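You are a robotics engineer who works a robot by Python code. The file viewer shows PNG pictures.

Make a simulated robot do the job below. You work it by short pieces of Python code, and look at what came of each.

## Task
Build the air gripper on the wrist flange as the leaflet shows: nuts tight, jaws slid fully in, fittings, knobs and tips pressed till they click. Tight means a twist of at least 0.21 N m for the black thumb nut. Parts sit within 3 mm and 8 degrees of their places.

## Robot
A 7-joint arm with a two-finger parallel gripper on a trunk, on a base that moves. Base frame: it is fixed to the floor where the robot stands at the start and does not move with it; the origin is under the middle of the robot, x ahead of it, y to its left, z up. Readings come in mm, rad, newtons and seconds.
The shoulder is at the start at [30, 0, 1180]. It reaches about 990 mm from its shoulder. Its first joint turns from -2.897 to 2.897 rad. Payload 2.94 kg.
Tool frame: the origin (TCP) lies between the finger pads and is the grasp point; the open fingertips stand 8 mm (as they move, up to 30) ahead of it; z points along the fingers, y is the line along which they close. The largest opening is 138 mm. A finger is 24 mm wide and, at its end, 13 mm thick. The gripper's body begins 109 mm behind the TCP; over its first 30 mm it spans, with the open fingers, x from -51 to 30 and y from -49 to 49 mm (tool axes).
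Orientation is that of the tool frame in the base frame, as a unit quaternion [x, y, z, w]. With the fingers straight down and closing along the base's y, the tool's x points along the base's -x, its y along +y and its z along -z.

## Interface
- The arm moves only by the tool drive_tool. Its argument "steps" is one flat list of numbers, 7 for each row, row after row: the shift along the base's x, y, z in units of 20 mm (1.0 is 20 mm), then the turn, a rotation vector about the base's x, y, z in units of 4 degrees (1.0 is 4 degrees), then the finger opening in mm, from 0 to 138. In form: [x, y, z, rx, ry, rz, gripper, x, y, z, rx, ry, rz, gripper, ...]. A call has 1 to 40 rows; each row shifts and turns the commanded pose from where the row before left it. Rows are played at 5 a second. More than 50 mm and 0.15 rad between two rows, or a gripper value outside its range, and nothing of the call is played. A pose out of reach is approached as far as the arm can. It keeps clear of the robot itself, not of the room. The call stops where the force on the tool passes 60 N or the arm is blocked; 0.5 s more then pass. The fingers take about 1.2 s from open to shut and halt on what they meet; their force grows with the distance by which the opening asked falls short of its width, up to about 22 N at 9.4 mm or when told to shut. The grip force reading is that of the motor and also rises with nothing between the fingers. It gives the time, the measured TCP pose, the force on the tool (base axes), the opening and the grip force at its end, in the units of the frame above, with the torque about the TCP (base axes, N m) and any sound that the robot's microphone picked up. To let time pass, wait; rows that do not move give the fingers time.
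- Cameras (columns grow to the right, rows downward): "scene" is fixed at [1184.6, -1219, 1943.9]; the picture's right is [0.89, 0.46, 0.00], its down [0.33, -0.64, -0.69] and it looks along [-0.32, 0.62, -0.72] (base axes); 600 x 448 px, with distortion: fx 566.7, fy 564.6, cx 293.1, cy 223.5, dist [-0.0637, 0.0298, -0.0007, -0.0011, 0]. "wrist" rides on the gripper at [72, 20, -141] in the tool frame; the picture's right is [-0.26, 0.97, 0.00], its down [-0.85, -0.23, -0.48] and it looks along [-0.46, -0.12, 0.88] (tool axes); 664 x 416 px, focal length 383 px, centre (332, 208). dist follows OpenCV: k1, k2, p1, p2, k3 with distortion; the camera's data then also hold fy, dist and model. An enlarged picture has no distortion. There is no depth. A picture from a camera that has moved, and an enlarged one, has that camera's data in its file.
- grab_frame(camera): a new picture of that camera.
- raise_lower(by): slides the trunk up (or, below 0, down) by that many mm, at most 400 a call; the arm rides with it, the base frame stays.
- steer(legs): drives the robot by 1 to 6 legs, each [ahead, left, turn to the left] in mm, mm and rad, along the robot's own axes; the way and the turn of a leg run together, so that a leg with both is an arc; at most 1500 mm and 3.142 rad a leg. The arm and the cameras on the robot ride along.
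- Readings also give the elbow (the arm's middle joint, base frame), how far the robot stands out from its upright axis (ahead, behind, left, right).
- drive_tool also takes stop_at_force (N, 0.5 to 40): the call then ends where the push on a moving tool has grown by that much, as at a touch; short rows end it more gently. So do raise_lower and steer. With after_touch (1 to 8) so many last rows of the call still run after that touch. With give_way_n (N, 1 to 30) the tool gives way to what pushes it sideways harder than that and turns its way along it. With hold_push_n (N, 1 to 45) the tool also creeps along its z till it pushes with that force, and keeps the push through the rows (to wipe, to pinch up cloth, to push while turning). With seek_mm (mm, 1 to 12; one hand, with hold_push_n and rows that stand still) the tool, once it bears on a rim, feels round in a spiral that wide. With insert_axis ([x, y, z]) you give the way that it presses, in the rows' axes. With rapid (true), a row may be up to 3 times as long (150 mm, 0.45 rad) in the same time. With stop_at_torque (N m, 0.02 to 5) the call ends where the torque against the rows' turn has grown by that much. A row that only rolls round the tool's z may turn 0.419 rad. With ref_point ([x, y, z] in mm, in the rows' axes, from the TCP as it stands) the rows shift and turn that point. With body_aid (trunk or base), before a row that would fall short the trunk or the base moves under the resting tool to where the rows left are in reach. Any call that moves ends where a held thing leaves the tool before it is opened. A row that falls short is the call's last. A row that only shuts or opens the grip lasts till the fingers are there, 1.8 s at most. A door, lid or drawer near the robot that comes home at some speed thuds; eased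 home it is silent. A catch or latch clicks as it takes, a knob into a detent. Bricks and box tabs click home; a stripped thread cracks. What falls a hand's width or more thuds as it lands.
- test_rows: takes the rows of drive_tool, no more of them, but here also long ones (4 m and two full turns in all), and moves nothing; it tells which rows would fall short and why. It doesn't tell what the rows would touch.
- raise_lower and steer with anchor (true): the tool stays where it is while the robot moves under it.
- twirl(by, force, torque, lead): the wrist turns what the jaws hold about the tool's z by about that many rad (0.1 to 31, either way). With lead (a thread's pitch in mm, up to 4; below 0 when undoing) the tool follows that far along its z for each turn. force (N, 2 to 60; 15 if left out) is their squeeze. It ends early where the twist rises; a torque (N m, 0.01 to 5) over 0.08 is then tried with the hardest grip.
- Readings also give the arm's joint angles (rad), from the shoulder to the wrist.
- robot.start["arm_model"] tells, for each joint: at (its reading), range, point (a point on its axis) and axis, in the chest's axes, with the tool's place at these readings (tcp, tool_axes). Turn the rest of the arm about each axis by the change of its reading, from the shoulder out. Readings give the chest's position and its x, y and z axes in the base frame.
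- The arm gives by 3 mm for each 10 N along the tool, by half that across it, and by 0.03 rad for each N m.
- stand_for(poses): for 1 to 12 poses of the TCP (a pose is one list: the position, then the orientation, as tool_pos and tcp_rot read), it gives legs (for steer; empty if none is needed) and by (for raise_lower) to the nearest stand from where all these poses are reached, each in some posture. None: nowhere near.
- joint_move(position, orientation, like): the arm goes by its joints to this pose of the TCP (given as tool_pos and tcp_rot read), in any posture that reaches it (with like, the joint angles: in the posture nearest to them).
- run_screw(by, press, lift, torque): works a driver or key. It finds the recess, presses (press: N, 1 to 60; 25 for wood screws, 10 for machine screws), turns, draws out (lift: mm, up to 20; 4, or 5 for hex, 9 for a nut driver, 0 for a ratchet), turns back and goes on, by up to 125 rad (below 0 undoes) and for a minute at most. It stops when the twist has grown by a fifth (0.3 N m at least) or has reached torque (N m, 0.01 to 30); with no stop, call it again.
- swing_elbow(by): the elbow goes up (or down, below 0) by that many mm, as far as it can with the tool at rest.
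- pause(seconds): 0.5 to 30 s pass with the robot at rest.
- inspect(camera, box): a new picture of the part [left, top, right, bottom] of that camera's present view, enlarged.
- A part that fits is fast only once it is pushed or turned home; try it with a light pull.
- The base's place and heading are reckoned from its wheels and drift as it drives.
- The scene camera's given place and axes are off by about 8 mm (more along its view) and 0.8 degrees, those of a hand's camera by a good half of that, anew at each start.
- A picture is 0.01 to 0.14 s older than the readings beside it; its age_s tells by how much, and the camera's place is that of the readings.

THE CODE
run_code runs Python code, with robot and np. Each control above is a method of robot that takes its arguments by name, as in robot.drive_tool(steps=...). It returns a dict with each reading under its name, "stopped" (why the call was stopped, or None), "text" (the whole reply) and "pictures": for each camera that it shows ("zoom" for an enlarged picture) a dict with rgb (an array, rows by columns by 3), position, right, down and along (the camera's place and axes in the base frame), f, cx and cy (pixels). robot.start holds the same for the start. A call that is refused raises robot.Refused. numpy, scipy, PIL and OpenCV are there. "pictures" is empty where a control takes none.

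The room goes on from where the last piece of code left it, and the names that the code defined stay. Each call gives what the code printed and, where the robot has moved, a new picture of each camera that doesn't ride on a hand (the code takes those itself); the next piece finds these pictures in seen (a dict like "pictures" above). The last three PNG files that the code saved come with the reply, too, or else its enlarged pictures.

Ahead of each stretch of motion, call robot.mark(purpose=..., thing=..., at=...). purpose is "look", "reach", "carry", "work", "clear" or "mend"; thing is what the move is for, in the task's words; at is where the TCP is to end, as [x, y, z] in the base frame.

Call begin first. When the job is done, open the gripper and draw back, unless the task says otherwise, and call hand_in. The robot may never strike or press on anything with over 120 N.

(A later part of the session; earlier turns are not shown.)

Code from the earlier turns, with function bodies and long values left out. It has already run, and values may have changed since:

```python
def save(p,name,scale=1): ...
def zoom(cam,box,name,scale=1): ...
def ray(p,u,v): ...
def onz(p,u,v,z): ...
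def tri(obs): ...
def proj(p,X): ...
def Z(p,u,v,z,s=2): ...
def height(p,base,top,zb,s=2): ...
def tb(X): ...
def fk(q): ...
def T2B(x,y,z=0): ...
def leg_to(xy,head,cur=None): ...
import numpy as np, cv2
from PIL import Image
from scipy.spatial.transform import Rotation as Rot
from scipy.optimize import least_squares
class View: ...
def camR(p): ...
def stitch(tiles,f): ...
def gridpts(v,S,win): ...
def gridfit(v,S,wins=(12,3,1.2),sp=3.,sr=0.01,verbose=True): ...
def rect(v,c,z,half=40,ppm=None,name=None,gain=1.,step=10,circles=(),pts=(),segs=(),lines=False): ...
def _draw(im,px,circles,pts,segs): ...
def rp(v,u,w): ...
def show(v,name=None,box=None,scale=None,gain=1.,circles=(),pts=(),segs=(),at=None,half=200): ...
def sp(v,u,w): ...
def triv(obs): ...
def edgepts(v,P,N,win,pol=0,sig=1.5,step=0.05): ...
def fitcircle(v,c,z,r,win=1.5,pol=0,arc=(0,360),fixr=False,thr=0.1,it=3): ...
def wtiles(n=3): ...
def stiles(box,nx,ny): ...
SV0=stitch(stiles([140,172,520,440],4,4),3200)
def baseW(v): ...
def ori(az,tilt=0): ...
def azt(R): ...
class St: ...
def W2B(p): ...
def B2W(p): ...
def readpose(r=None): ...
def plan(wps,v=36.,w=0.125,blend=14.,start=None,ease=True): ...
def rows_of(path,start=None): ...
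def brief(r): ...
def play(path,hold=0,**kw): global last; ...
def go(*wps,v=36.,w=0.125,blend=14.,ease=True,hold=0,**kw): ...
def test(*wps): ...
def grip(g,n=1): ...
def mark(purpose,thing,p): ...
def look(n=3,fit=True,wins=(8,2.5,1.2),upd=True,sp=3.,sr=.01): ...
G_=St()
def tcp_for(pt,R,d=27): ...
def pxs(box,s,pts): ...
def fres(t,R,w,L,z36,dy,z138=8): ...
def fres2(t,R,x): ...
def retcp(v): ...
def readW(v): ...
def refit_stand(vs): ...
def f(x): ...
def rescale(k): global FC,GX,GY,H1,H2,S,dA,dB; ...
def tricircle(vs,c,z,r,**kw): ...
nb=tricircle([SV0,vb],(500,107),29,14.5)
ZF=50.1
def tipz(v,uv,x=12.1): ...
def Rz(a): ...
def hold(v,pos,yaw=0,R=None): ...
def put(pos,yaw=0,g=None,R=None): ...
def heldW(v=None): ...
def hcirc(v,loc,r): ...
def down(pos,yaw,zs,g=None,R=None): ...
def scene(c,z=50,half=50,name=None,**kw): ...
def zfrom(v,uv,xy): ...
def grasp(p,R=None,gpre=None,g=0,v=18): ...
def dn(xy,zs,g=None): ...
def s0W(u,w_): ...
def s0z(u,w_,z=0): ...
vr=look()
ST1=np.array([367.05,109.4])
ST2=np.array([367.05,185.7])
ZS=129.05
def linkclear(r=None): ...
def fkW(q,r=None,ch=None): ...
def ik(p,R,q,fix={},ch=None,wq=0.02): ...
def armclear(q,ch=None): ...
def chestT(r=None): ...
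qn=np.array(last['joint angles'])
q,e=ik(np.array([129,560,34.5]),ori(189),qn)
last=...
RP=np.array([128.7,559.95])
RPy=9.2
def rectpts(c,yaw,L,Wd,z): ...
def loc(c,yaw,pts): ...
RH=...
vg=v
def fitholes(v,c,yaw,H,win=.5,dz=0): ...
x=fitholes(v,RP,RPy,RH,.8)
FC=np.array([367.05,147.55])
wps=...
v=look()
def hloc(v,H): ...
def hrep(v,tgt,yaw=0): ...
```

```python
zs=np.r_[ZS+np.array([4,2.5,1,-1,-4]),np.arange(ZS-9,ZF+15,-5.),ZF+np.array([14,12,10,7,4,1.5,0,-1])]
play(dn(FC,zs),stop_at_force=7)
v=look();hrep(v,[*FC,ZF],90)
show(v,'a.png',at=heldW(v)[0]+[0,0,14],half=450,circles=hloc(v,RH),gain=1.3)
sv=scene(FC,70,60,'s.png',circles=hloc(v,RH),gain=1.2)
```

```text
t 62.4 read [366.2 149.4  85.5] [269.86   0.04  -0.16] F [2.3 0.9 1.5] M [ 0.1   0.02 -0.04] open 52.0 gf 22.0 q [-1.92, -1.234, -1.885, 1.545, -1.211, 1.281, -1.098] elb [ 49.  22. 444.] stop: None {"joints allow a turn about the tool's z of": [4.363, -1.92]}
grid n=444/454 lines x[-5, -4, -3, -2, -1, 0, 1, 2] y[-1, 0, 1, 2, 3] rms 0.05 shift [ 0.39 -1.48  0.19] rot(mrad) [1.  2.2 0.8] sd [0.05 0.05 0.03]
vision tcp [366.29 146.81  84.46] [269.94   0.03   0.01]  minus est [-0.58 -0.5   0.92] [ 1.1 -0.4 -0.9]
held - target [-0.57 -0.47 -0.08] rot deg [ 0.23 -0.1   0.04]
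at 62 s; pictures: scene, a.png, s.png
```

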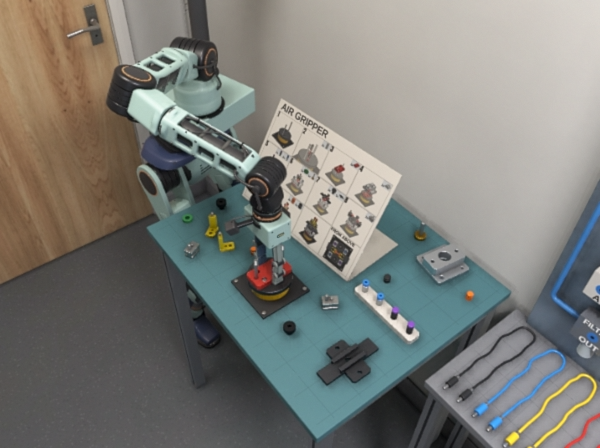

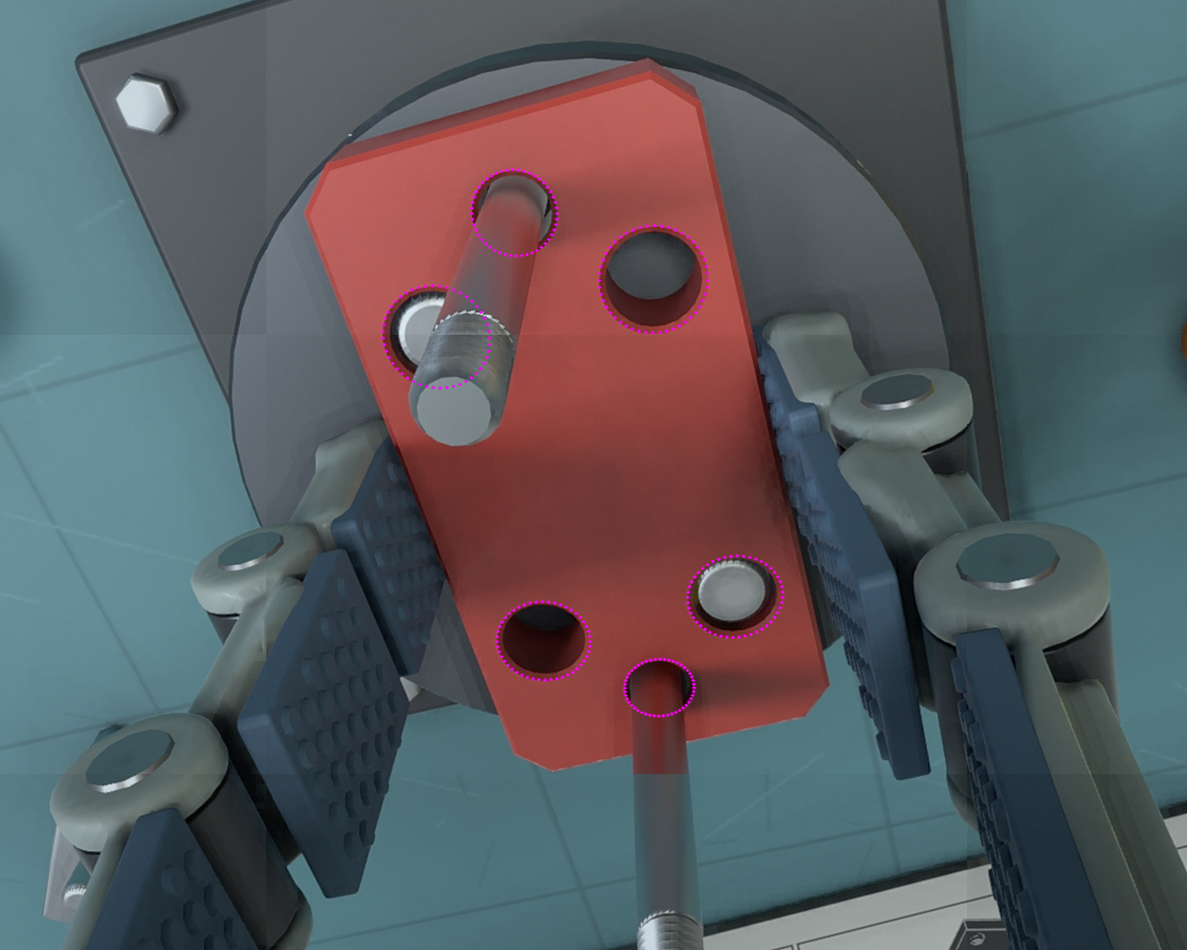

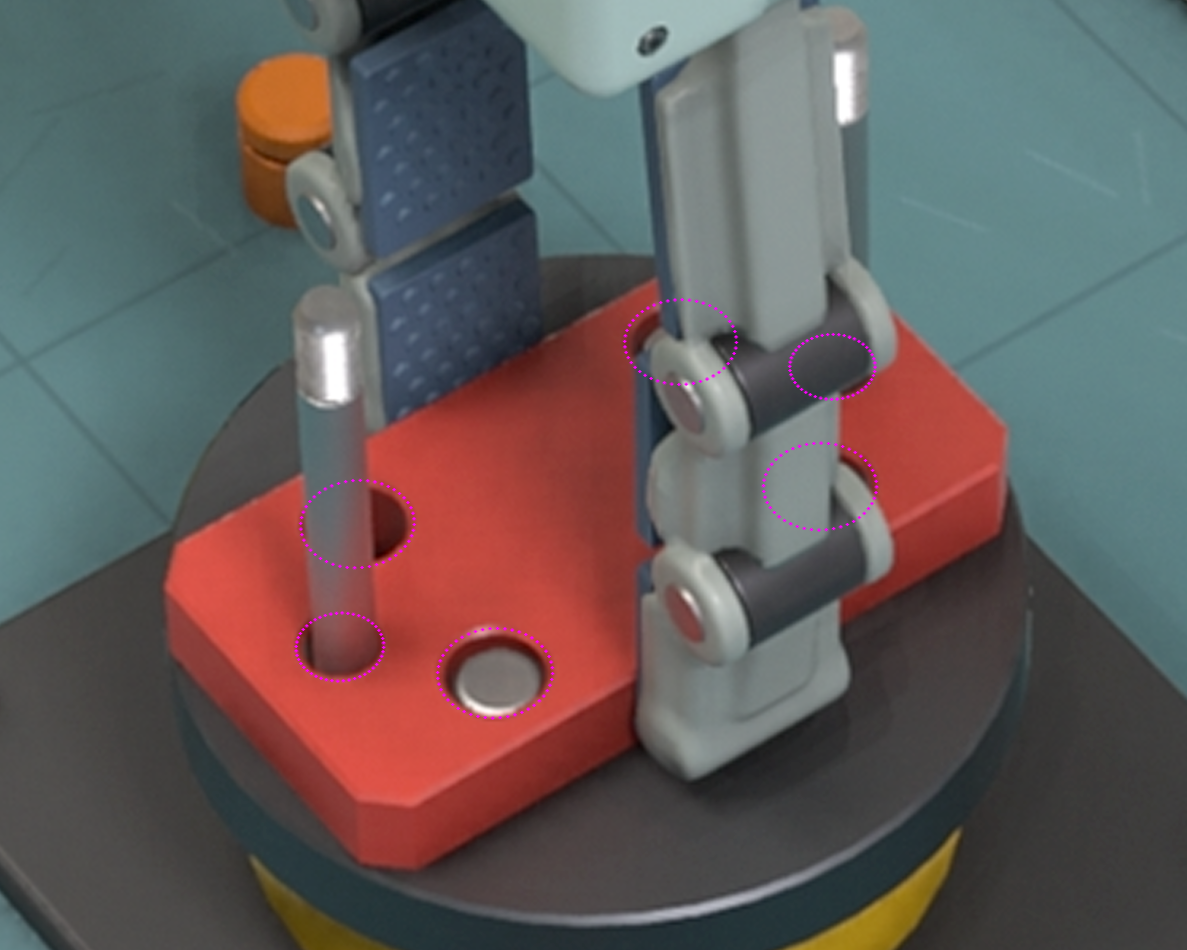

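```python
p=G_.p.copy();R=G_.Rt.copy()
mark('clear','red plate',[330,135,240])
path=[(p,R,62)]+plan([(p+[0,0,85],R,64),([330,135,240],ori(262),64)],start=(p,R,62),blend=20)
play(path)
v=look();x=fitholes(v,FC,90,[(h[0],h[1],ZF+14,h[3]) for h in RH[2:]],.8)
sv=scene(FC,70,60,'s.png',gain=1.2)
qn=np.array(last['joint angles'])
for tgt,az in (([135,170,325],200),([110,100,325],190),([150,200,325],200)):
    q,e=ik(np.array(tgt),ori(az),np.array([0.4,0.05,0,1.9,0,1.2,0.]),{2:0.0});print(tgt,q.round(2),round(e,2))
    P=[fkW(qn+(q-qn)*s) for s in np.linspace(0,1,9)];print(np.array([np.r_[p_[0],p_[2][3],np.degrees(np.arccos(-p_[1][2,2]))] for p_ in P]).round())
```

```text
t 65.4 read [329.1 136.  236.6] [262.16   0.09  -0.31] F [-0.3  0.5  0.4] M [0.01 0.   0.02] open 64.3 gf 0.2 q [-1.78, -0.995, -1.696, 1.569, -0.995, 1.461, -1.04] elb [ -5.  31. 528.] stop: None {"joints allow a turn about the tool's z of": [4.363, -2.094]}
grid n=744/766 lines x[-6, -5, -4, -3, -2, -1, 0, 1, 2] y[-1, 0, 1, 2, 3, 4, 5] rms 0.06 shift [ 0.83 -1.62 -0.84] rot(mrad) [-0.7 -1.   0.9] sd [0.04 0.04 0.03]
vision tcp [329.35 135.55 237.61] [262.18  -0.04  -0.16]  minus est [-0.65  0.55 -2.39] [-1.1 -2.7  3.2]
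4 [366.54 147.1   90.07] 0.74
[135, 170, 325] [ 0.62 -0.12 -0.    2.07  0.    1.19 -0.71] 0.0
code46:11: RuntimeWarning: invalid value encountered in arccos
  P=[fkW(qn+(q-qn)*s) for s in np.linspace(0,1,9)];print(np.array([np.r_[p_[0],p_[2][3],np.degrees(np.arccos(-p_[1][2,2]))] for p_ in P]).round())
[[ 329.  138.  237.   -7.   30.  527.    0.]
 [ 294.  101.  328.  -95.   20.  565.   10.]
 [ 248.   86.  404. -174.   40.  599.   17.]
 [ 205.   92.  455. -235.   85.  628.   21.]
 [ 174.  113.  477. -269.  144.  652.   22.]
 [ 158.  136.  468. -275.  203.  671.   20.]
 [ 152.  154.  434. -257.  253.  685.   16.]
 [ 146.  164.  383. -222.  283.  693.    9.]
 [ 135.  170.  325. -180.  290.  696.   nan]]
[110, 100, 325] [ 0.84 -0.09 -0.    2.04  0.    1.19 -0.76] 0.0
[[ 329.  138.  237.   -7.   30.  527.    0.]
 [ 289.   88.  330. -102.   19.  566.   10.]
 [ 237.   62.  407. -187.   43.  600.   17.]
 [ 189.   60.  459. -250.   93.  630.   21.]
 [ 156.   74.  481. -281.  158.  654.   22.]
 [ 139.   90.  471. -280.  220.  673.   21.]
 [ 131.   99.  436. -254.  267.  686.   16.]
 [ 123.  101.  384. -213.  290.  694.    9.]
 [ 110.  100.  325. -172.  286.  696.   nan]]
[150, 200, 325] [ 0.52 -0.1  -0.    2.05  0.    1.19 -0.61] 0.0
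[[ 329.  138.  237.   -7.   30.  527.    0.]
 [ 296.  107.  329.  -91.   21.  565.   10.]
 [ 254.   96.  406. -168.   41.  599.   17.]
 [ 213.  106.  457. -226.   84.  629.   21.]
 [ 184.  130.  479. -260.  141.  653.   22.]
 [ 170.  157.  470. -267.  199.  672.   20.]
 [ 164.  178.  435. -250.  248.  685.   16.]
 [ 159.  191.  383. -217.  279.  693.    9.]
 [ 150.  200.  325. -176.  288.  696.   nan]]
at 65 s; pictures: scene, s.png
```

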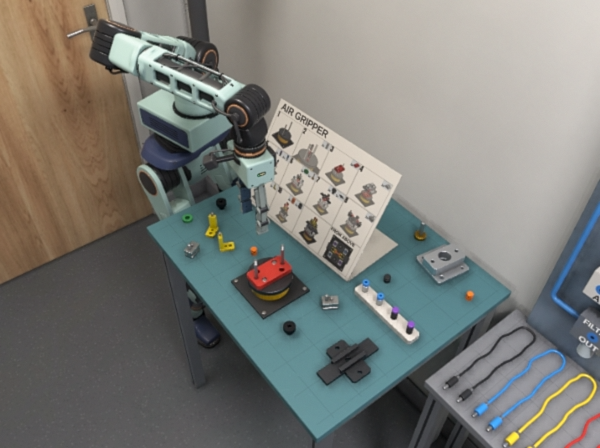

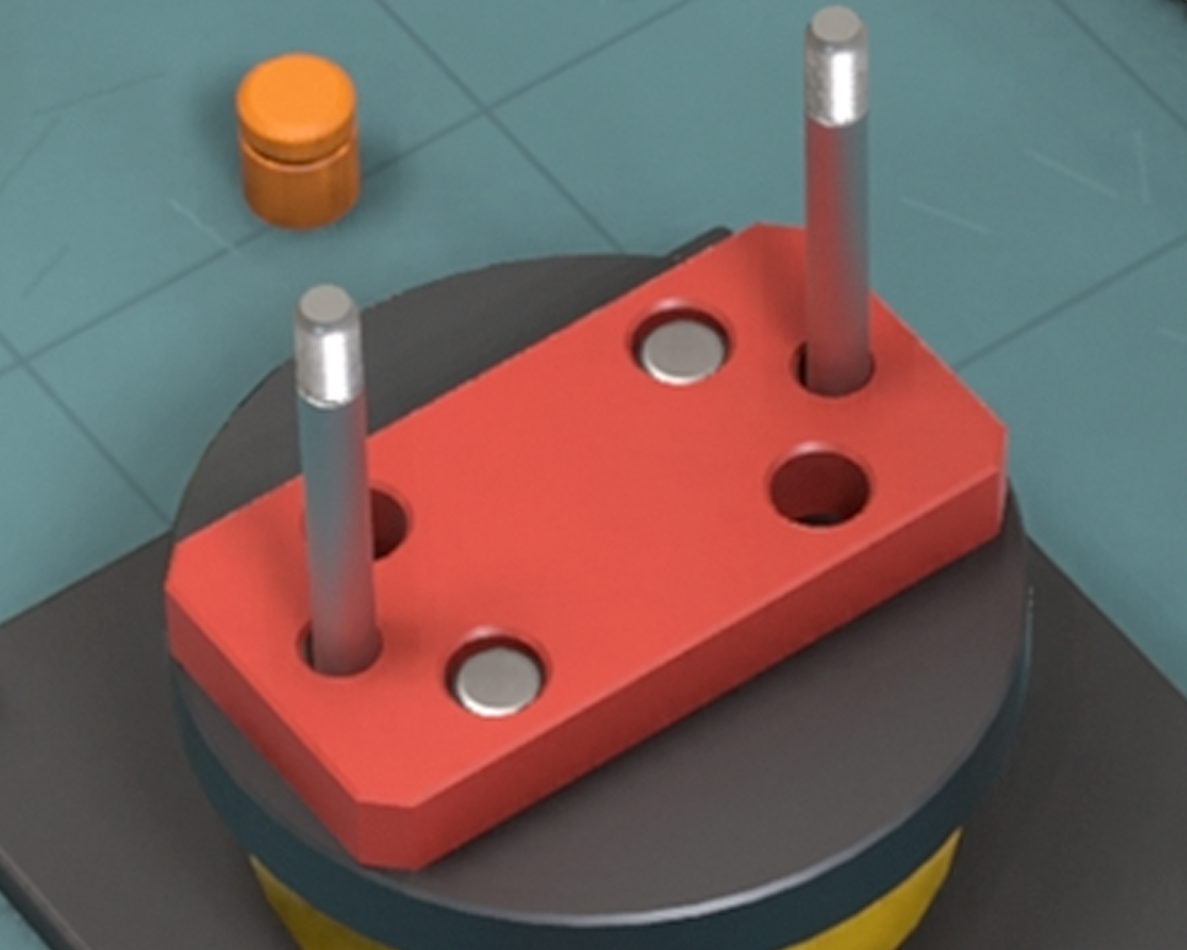

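```python
tgt=np.array([225,215,320.]);Rt=ori(190)
q,e=ik(tgt,Rt,np.array([0.4,0.1,0,1.9,0,1.2,0.]),{2:0.0});print(q.round(2),e)
P=[fkW(qn+(q-qn)*s) for s in np.linspace(0,1,9)];print(np.array([np.r_[p_[0],p_[2][3]] for p_ in P]).round())
mark('reach','gripper body',tgt)
try:
    last=robot.joint_move(position=[float(a) for a in W2B(tgt)],orientation=[float(a) for a in Rot.from_matrix(G_.R@Rt).as_quat()],like=[float(a) for a in q]);brief(last)
    G_.p,G_.Rt=readpose()
    vq=look();show(vq,'w.png')
except robot.Refused as e: print(e)
```

```text
[ 0.43  0.09  0.    1.86  0.    1.19 -0.35] 8.131064152496151e-05
[[ 329.  138.  237.   -7.   30.  527.]
 [ 303.  106.  342.  -90.   28.  572.]
 [ 266.   97.  429. -161.   55.  611.]
 [ 233.  113.  486. -212.  103.  643.]
 [ 215.  144.  508. -235.  162.  668.]
 [ 213.  175.  495. -229.  219.  685.]
 [ 220.  197.  452. -200.  262.  694.]
 [ 226.  209.  389. -155.  282.  695.]
 [ 225.  215.  320. -107.  275.  690.]]
t 70.4 read [225.1 213.8 320.2] [189.78   0.13  -0.1 ] F [0.  0.2 0. ] M [ 0.01  0.04 -0.01] open 64.3 gf 0.1 q [0.403, 0.089, -0.031, 1.864, 0.0, 1.185, -0.353] elb [-108.  277.  689.] stop: None 
grid n=861/873 lines x[-5, -4, -3, -2, -1, 0, 1, 2] y[-1, 0, 1, 2, 3] rms 0.06 shift [ 0.01 -1.13  0.88] rot(mrad) [1.5 1.7 3.2] sd [0.04 0.05 0.05]
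vision tcp [224.35 214.   320.88] [190.07   0.12  -0.02]  minus est [-0.79  0.24  0.64] [1.3 0.4 5. ]
at 70 s; pictures: scene, w.png
```

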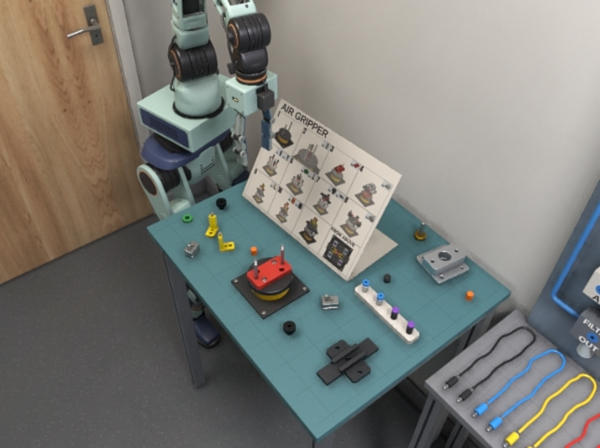

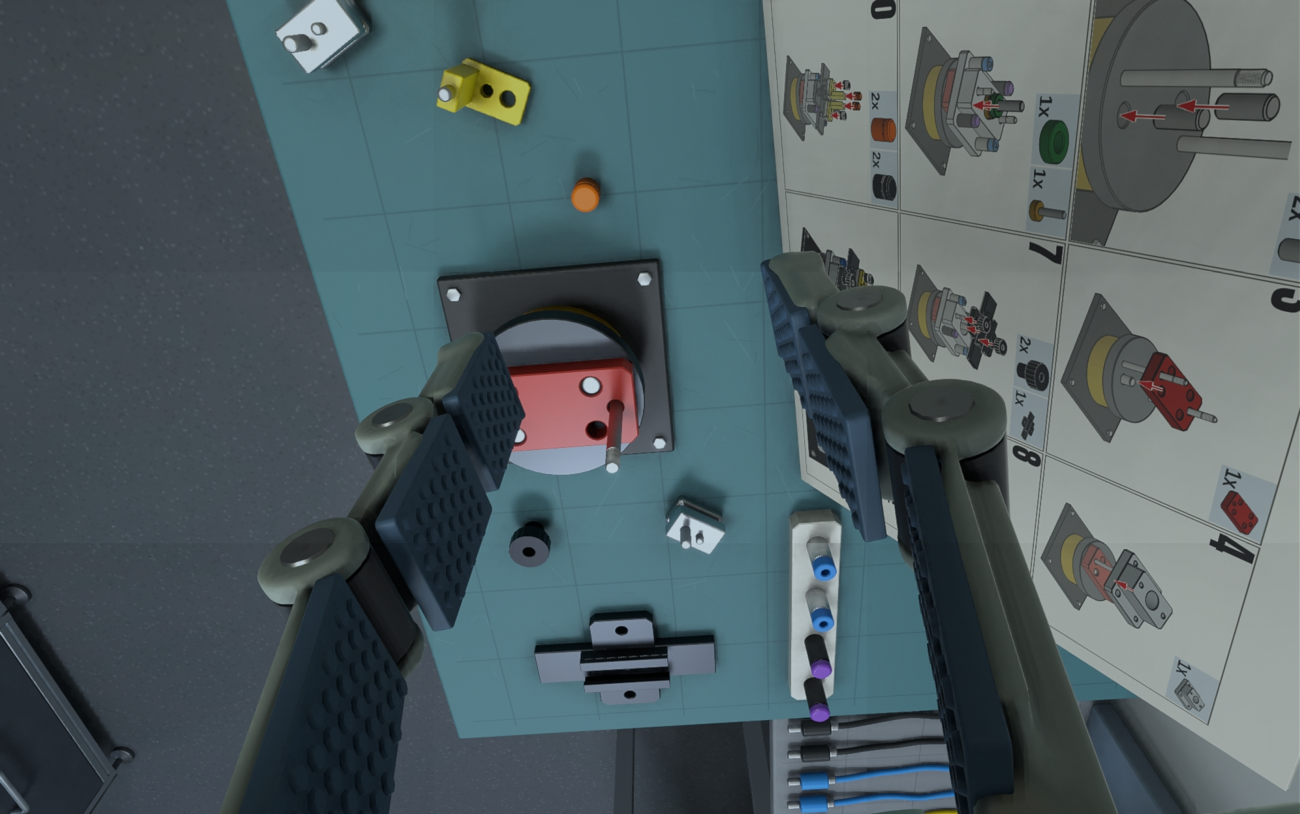

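```python
def zrot(box,name):
    p=robot.inspect(camera='wrist',box=box)['pictures']['zoom'];im=Image.fromarray(p['rgb']).rotate(90,expand=True);im.resize((im.width*2,im.height*2),Image.LANCZOS).save(name)
zrot([460,22,560,102],'a.png');zrot([460,128,556,200],'b.png');zrot([395,15,465,80],'c.png')
```

```text
at 70 s; pictures: a.png, b.png, c.png
```

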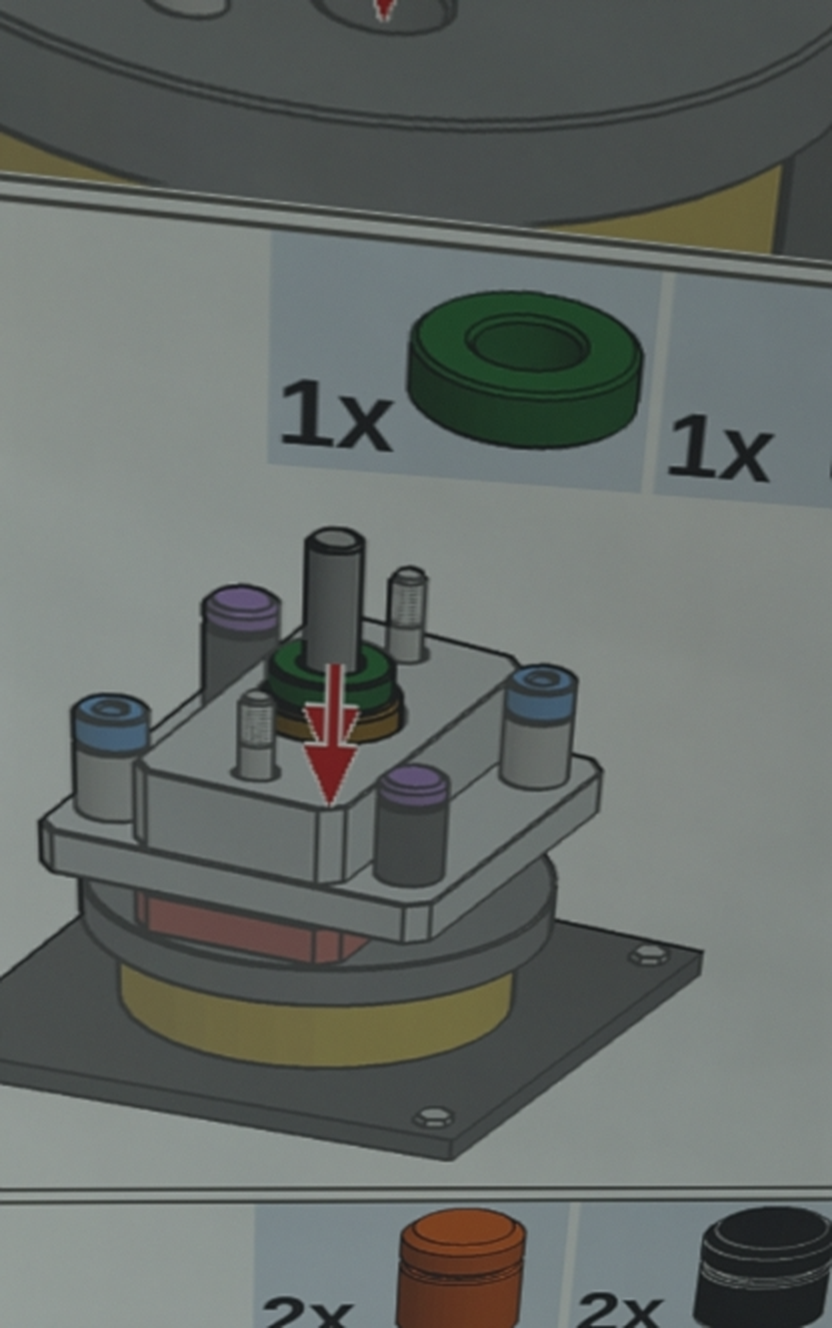

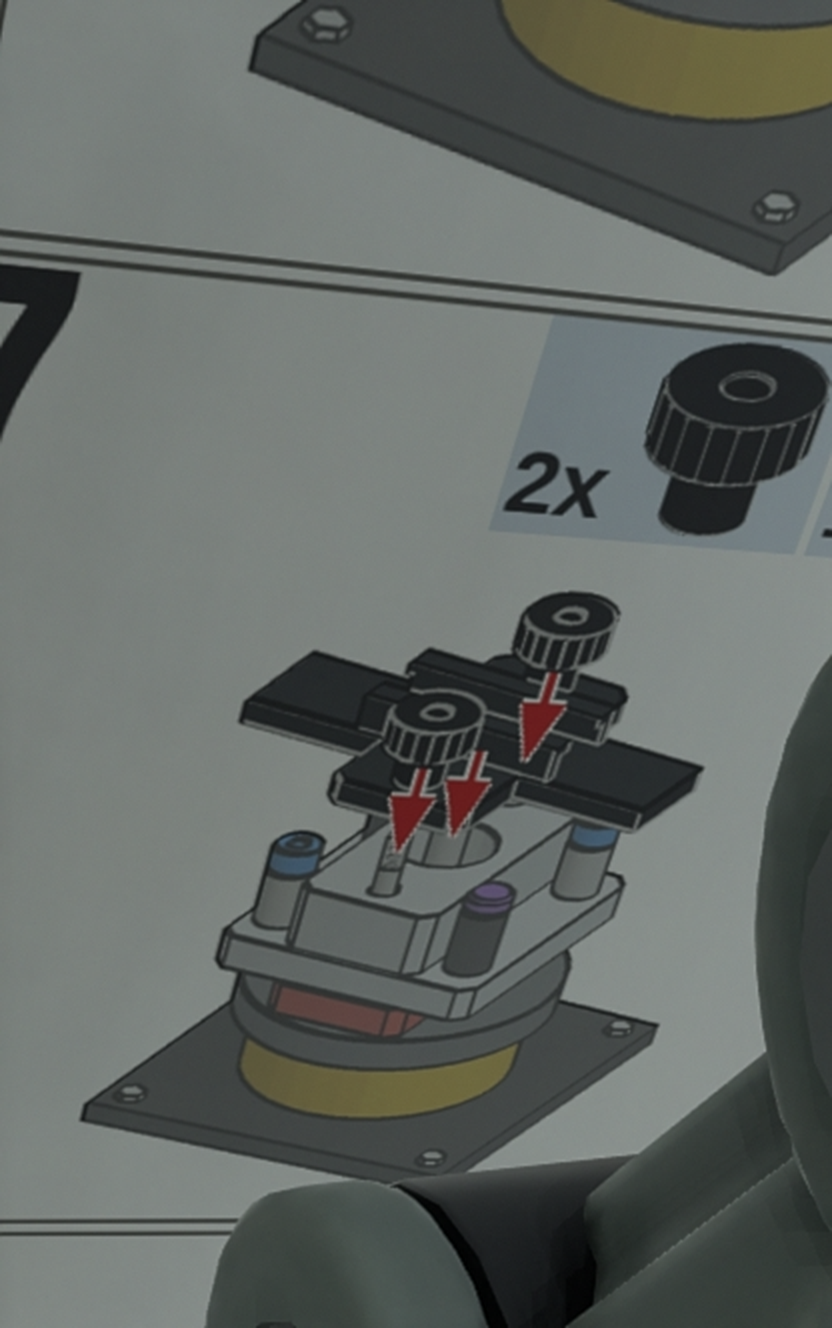

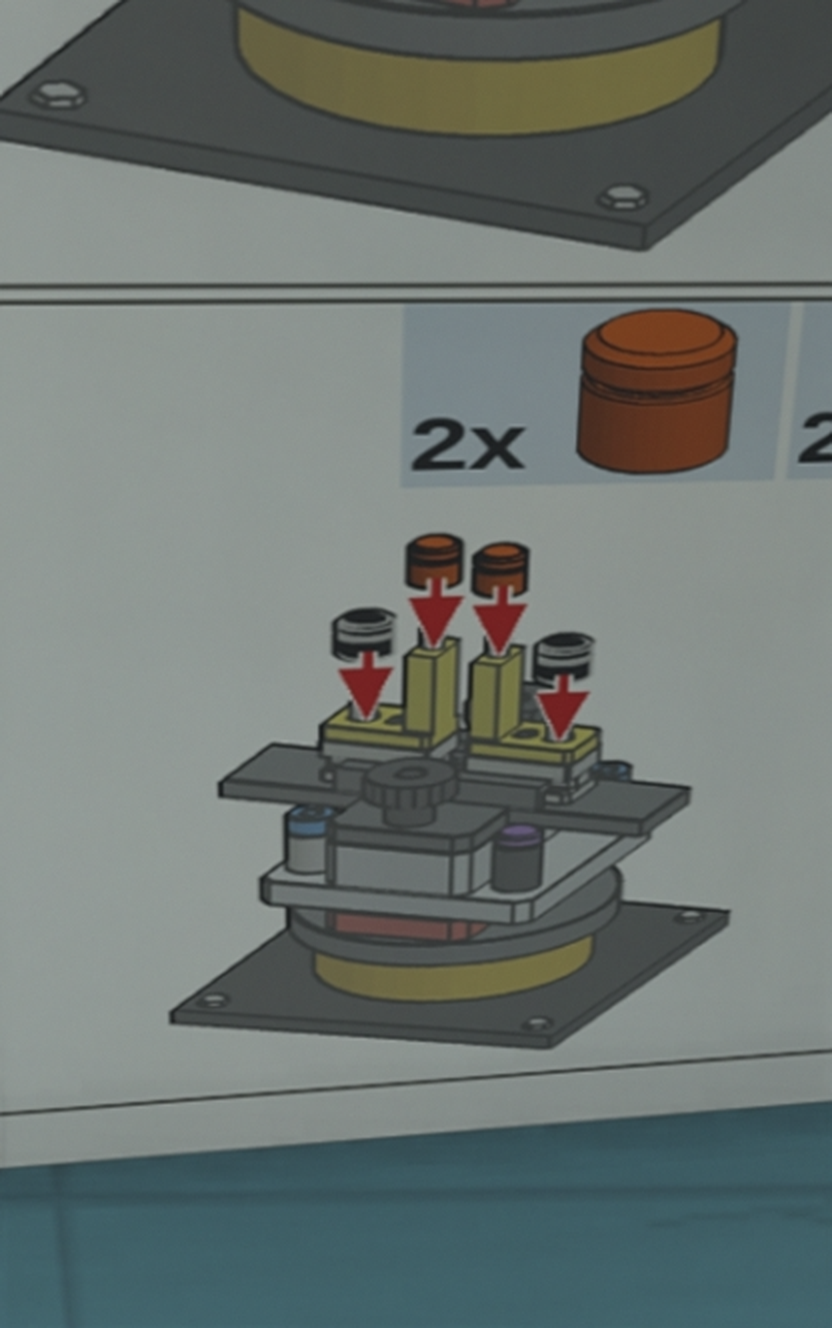

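```python
def yawW(): return np.arctan2(G_.R[1,0],G_.R[0,0])
def legsW(pts):
    cur=np.array(last['robot x, y, heading'],float);cur[:2]=last['chest position'][:2];L=[]
    for x,y,h in pts:
        b=W2B([x,y,0]);hh=np.radians(h)+yawW();L.append(leg_to(b,hh,cur));cur=np.array([b[0],b[1],hh])
    return L
L=legsW([(-340,215,14.7),(-265,-255,50),(450,-335,90)]);print(np.round(L,3))
mark('reach','gripper body',[620,80,320])
t0=last['time_s'];last=robot.steer(legs=L);brief(last);print(last['time_s']-t0,B2W(last['chest position']),np.degrees(last['robot x, y, heading'][2]-yawW()))
G_.p,G_.Rt=readpose();G_.stand=2
v=look(wins=(30,10,3,1.2),sp=30,sr=.05);show(v,'w.png',circles=[(*ST1,ZS,3),(*ST2,ZS,3),(*nb[:2],27,14.5)])
```

```text
[[-149.425  -27.802    0.002]
 [-191.141 -444.177    0.616]
 [ 172.858 -713.646    0.698]]
t 82.2 read [624.   67.5 320.7] [266.36   0.14  -0.22] F [-0.7 -0.4 -0.7] M [-0.   -0.04  0.  ] open 64.3 gf 0.1 q [0.401, 0.089, -0.031, 1.864, 0.002, 1.187, -0.351] elb [ 486. -244.  691.] stop: None 
11.799999999999997 [ 462.86184995 -333.39230058  334.74127713] 91.01693320390567
grid n=728/740 lines x[-3, -2, -1, 0, 1, 2] y[-1, 0, 1, 2, 3, 4, 5, 6] rms 0.05 shift [  9.07 -18.37   0.05] rot(mrad) [  0.2   3.1 -29.4] sd [0.06 0.04 0.05]
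vision tcp [635.59  48.55 320.97] [264.48   0.13  -0.03]  minus est [ 11.59 -18.93   0.23] [  0.1   3.2 -32.9]
at 82 s; pictures: scene, w.png
```

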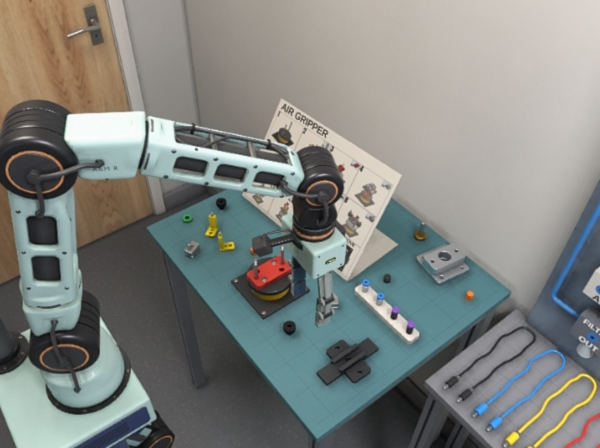

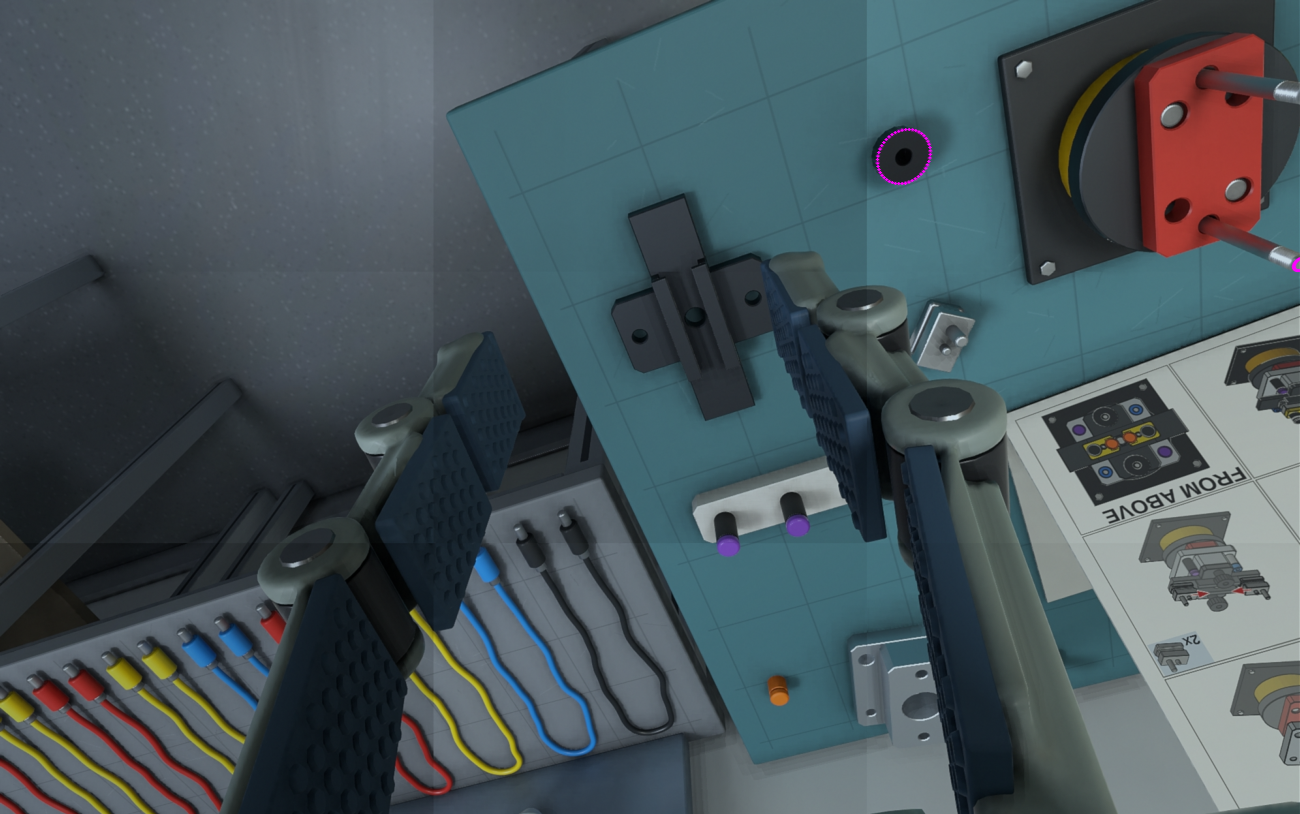

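```python
vF=v;refit_stand([vF]);print(B2W(last['chest position']),np.degrees(last['robot x, y, heading'][2]-yawW()))
a=rect(SV0,(570,550),37,(65,65),5,step=10,gain=1.2);b=rect(vr,(570,550),37,(65,65),5,step=10,gain=1.2)
Image.fromarray(np.hstack([a,b])).save('a.png')
a=rect(SV0,(570,550),12,(65,65),5,step=10,gain=1.2);b=rect(vr,(570,550),12,(65,65),5,step=10,gain=1.2)
Image.fromarray(np.hstack([a,b])).save('b.png')
a=rect(SV0,(470,570),57,(50,40),6.5,step=10,gain=1.2);b=rect(vr,(470,570),57,(50,40),6.5,step=10,gain=1.2)
Image.fromarray(np.hstack([a,b])).save('c.png')
```

```text
stand [ 337.7081 -445.6664  847.774    -0.4102]
[[ 0.  -0.   0.   0.5  0.9 -0. ]]
[ 461.82175965 -347.60077507  334.72600314] 89.33523511213235
at 82 s; pictures: a.png, b.png, c.png
```

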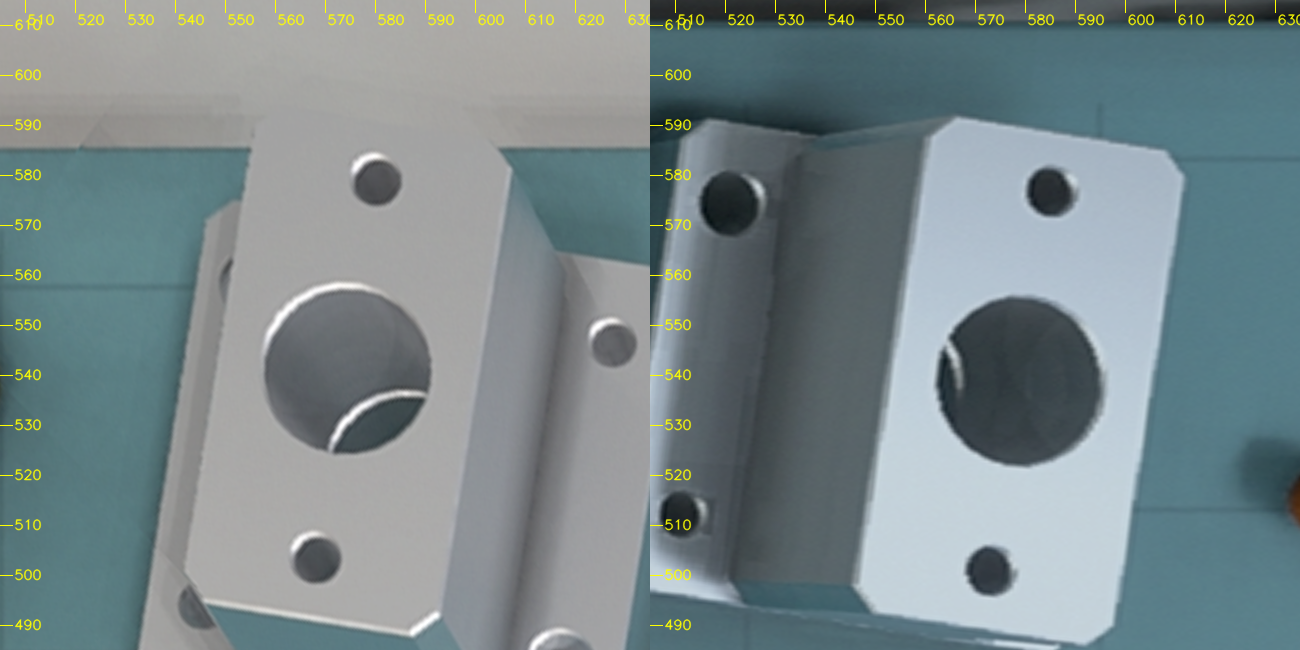

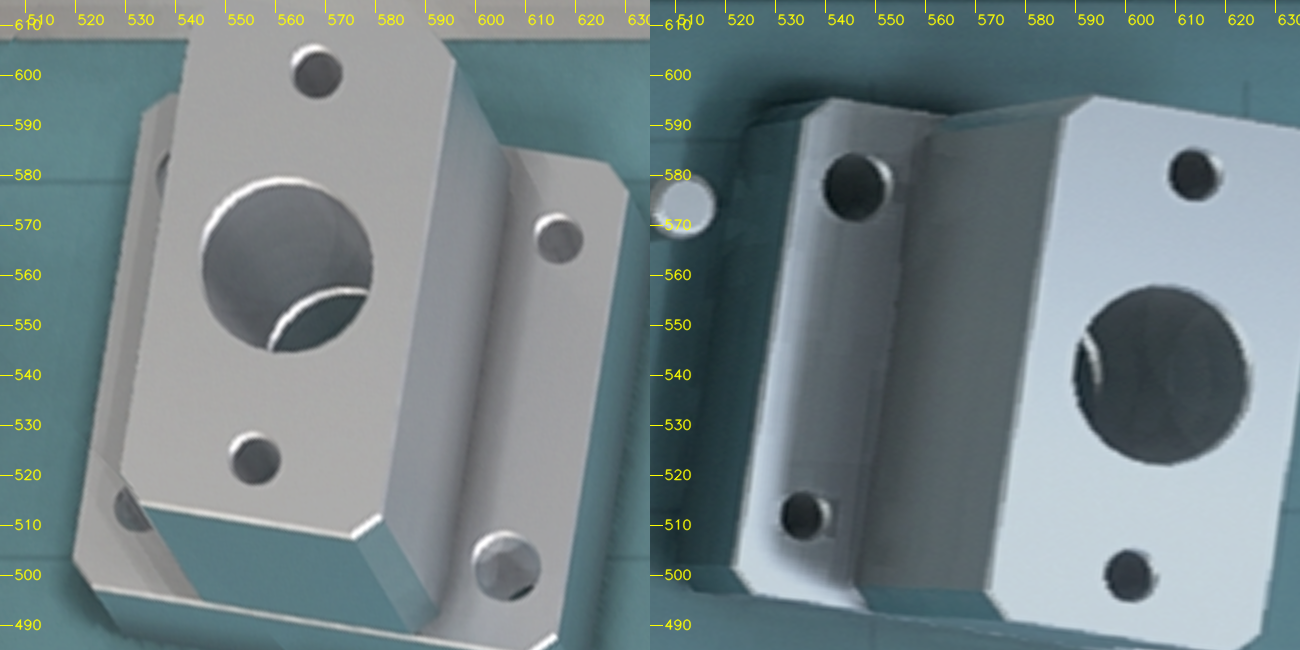

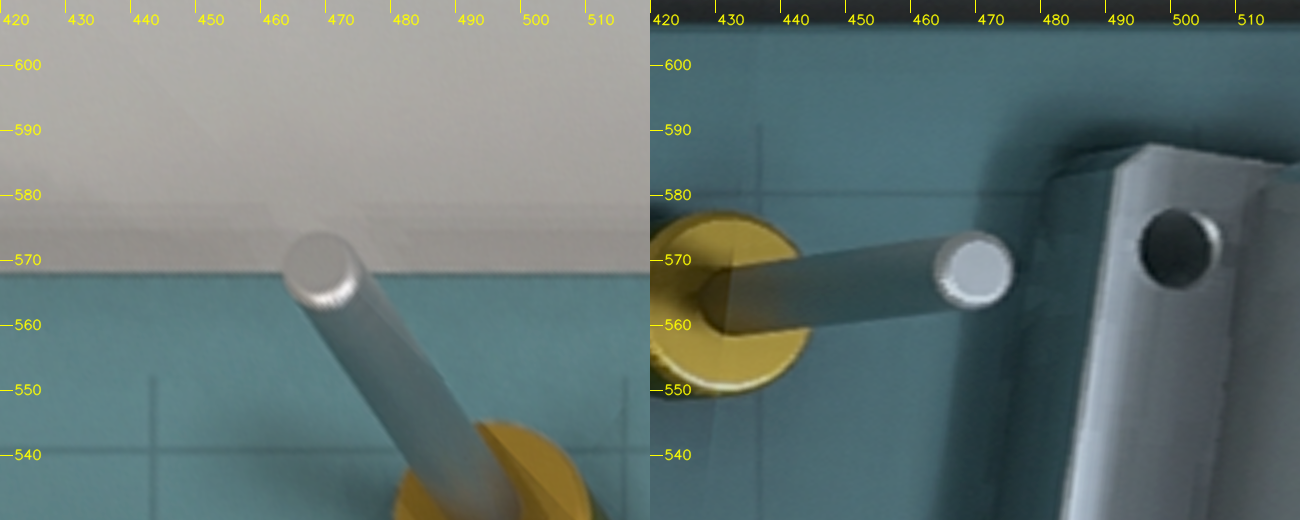

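```python
L=legsW([(455,-205,90)]);print(np.round(L,3))
t0=last['time_s'];last=robot.steer(legs=L);brief(last);print(last['time_s']-t0)
G_.p,G_.Rt=readpose();G_.stand=3
vF2=look(wins=(15,4,1.2),sp=30,sr=.05);refit_stand([vF2]);print(B2W(last['chest position']),np.degrees(last['robot x, y, heading'][2]-yawW()))
BC=np.array([575.6,539.]);By=80.7
Rb_=ori(By+180,10);pb=np.array([*BC,29])-Rb_[:,2]*21
Rf=ori(270,10);pf=np.array([*FC,64+29])-Rf[:,2]*21
test((pb+[0,-20,120],Rb_),(pb,Rb_),(pb+[0,-20,120],Rb_),(pf+[0,0,90],Rf),(pf,Rf),(pf+[0,0,90],Rf),([502,105,150],ori(270)),([502,105,45],ori(270)))
show(vF2,'w.png')
```

```text
[[142.56    7.649   0.012]]
t 83.8 read [622.7 194.  320.1] [265.51   0.14  -0.22] F [-0.4  0.8  1. ] M [-0.   -0.02 -0.02] open 64.3 gf 0.1 q [0.401, 0.087, -0.031, 1.864, 0.0, 1.185, -0.351] elb [ 481. -115.  692.] stop: None 
1.5999999999999943
grid n=648/660 lines x[-3, -2, -1, 0, 1, 2] y[0, 1, 2, 3, 4, 5, 6] rms 0.04 shift [1.1  2.   0.34] rot(mrad) [ 1.4  2.7 -3.8] sd [0.08 0.05 0.05]
vision tcp [624.04 195.26 320.83] [265.25   0.12  -0.05]  minus est [1.35 1.28 0.7 ] [-0.1  2.9 -4.5]
stand [ 335.7122 -449.636   847.4099   -0.4064]
[[ 0.   0.  -0.   0.8  0.6  0. ]]
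[ 454.3535291  -199.71137644  335.09007251] 90.32290320931634
every row is in reach
at 84 s; pictures: scene, w.png
```

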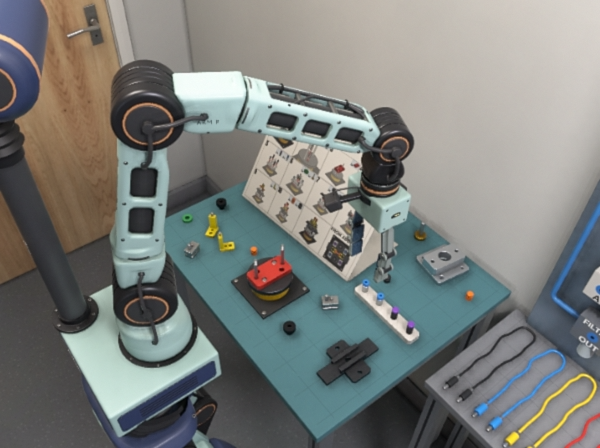

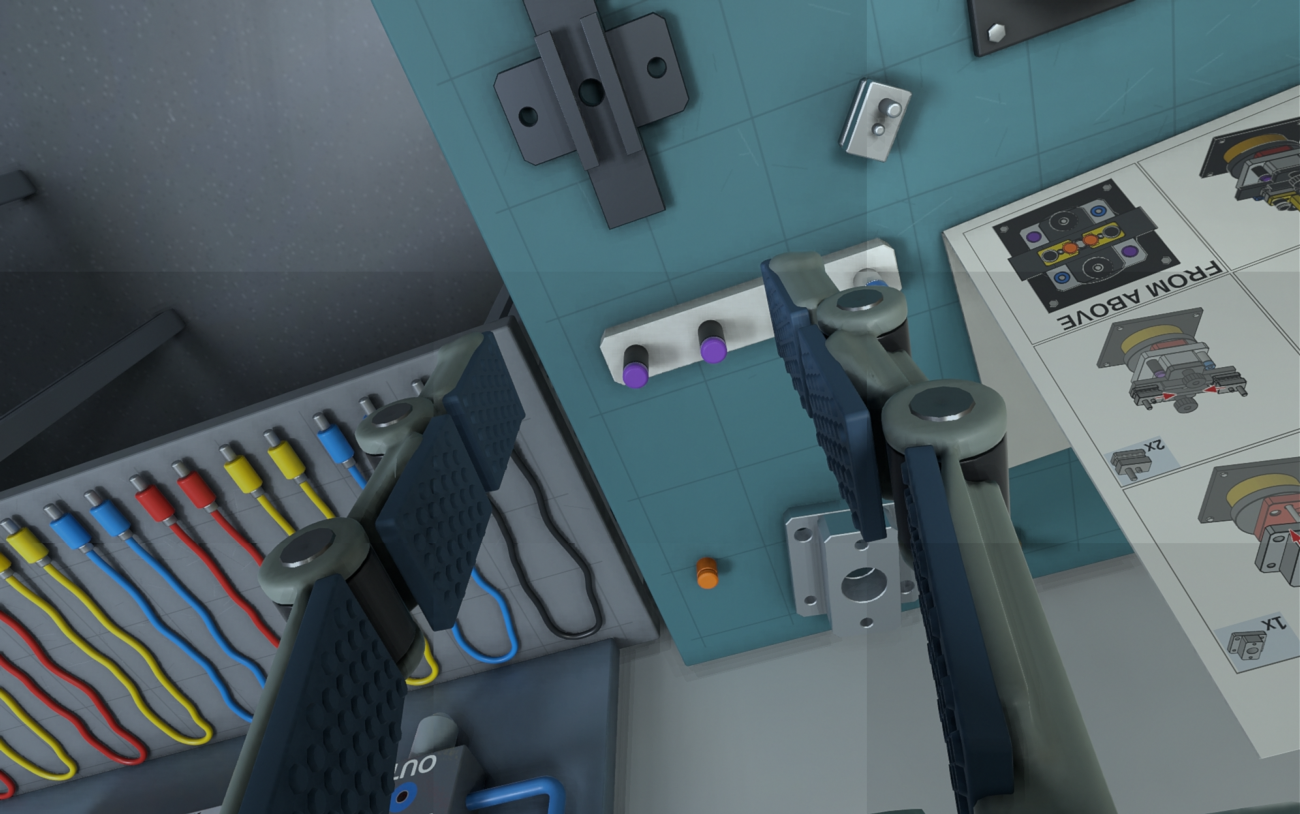

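```python
mark('reach','gripper body',pb)
go(([590,440,190],Rb_,68),(pb-Rb_[:,2]*38,Rb_,68),blend=30);linkclear()
v=look();vb1=v
BH=[(38.15,0,39.8,5.3),(-38.15,0,39.8,5.3),(0,0,39.8,17.1),(33.2,35.4,13,7),(-33.2,-35.4,13,7),(-33.2,35.4,13,5.2),(33.2,-35.4,13,5.2)]
show(v,'a.png',at=[*BC,30],half=450,circles=loc(BC,By,BH),segs=[rectpts(BC,By,100,52,39),rectpts(BC,By,100,96,12.3)],gain=1.2)
for h in loc(BC,By,BH): 
    try: tricircle([SV0,vr,v],h,h[2],h[3],win=.7)
    except Exception as e: print('x')
```

```text
t 87.4 read [573.7 530.5  86.5] [260.88  10.01  -0.13] F [ 0.2 -0.5  0.7] M [ 0.   -0.01  0.02] open 67.2 gf 0.0 q [0.169, 1.079, -0.002, 0.939, 0.002, 0.948, -0.01] elb [510. 158. 479.] stop: None {"joints allow a turn about the tool's z of": [3.316, -3.316]}
axis distance to leaflet top: forearm 150 hand 122
grid n=144/149 lines x[-2, -1, 0, 1, 2] y[4, 5, 6] rms 0.04 shift [ 0.41  0.51 -1.14] rot(mrad) [0.4 3.2 1.9] sd [0.1  0.16 0.07]
vision tcp [574.51 530.78  86.26] [260.86   9.98   0.02]  minus est [ 0.56  1.89 -0.85] [-0.2  0.4  2.8]
[581.71 576.36  40.43] [0.03, 0.11, 0.12] [(np.float64(5.13), 78), (np.float64(4.82), 79), (np.float64(5.24), 117)]
[569.54 501.06  40.19] [0.13, 0.18, 0.14] [(np.float64(5.09), 86), (np.float64(4.51), 93), (np.float64(5.27), 108)]
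[575.5  538.76  40.2 ] [0.11, 0.25, 0.2] [(np.float64(17.07), 90), (np.float64(16.39), 89), (np.float64(17.01), 83)]
[545.92 578.    12.94] [0.51, 0.38, 0.28] [(np.float64(7.97), 29), (np.float64(6.84), 82), (np.float64(6.42), 46)]
[605.83 501.23  10.23] [1.04, 1.78, 0.95] [(np.float64(6.49), 101), (np.float64(5.35), 91), (np.float64(6.47), 36)]
[535.58 512.39  13.09] [0.23, 0.56, 0.34] [(np.float64(4.86), 30), (np.float64(4.88), 94), (np.float64(5.25), 44)]
[617.46 565.44  14.3 ] [0.05, 0.05] [(np.float64(5.01), 98), (np.float64(5.1), 88)]
at 87 s; pictures: scene, a.png
```

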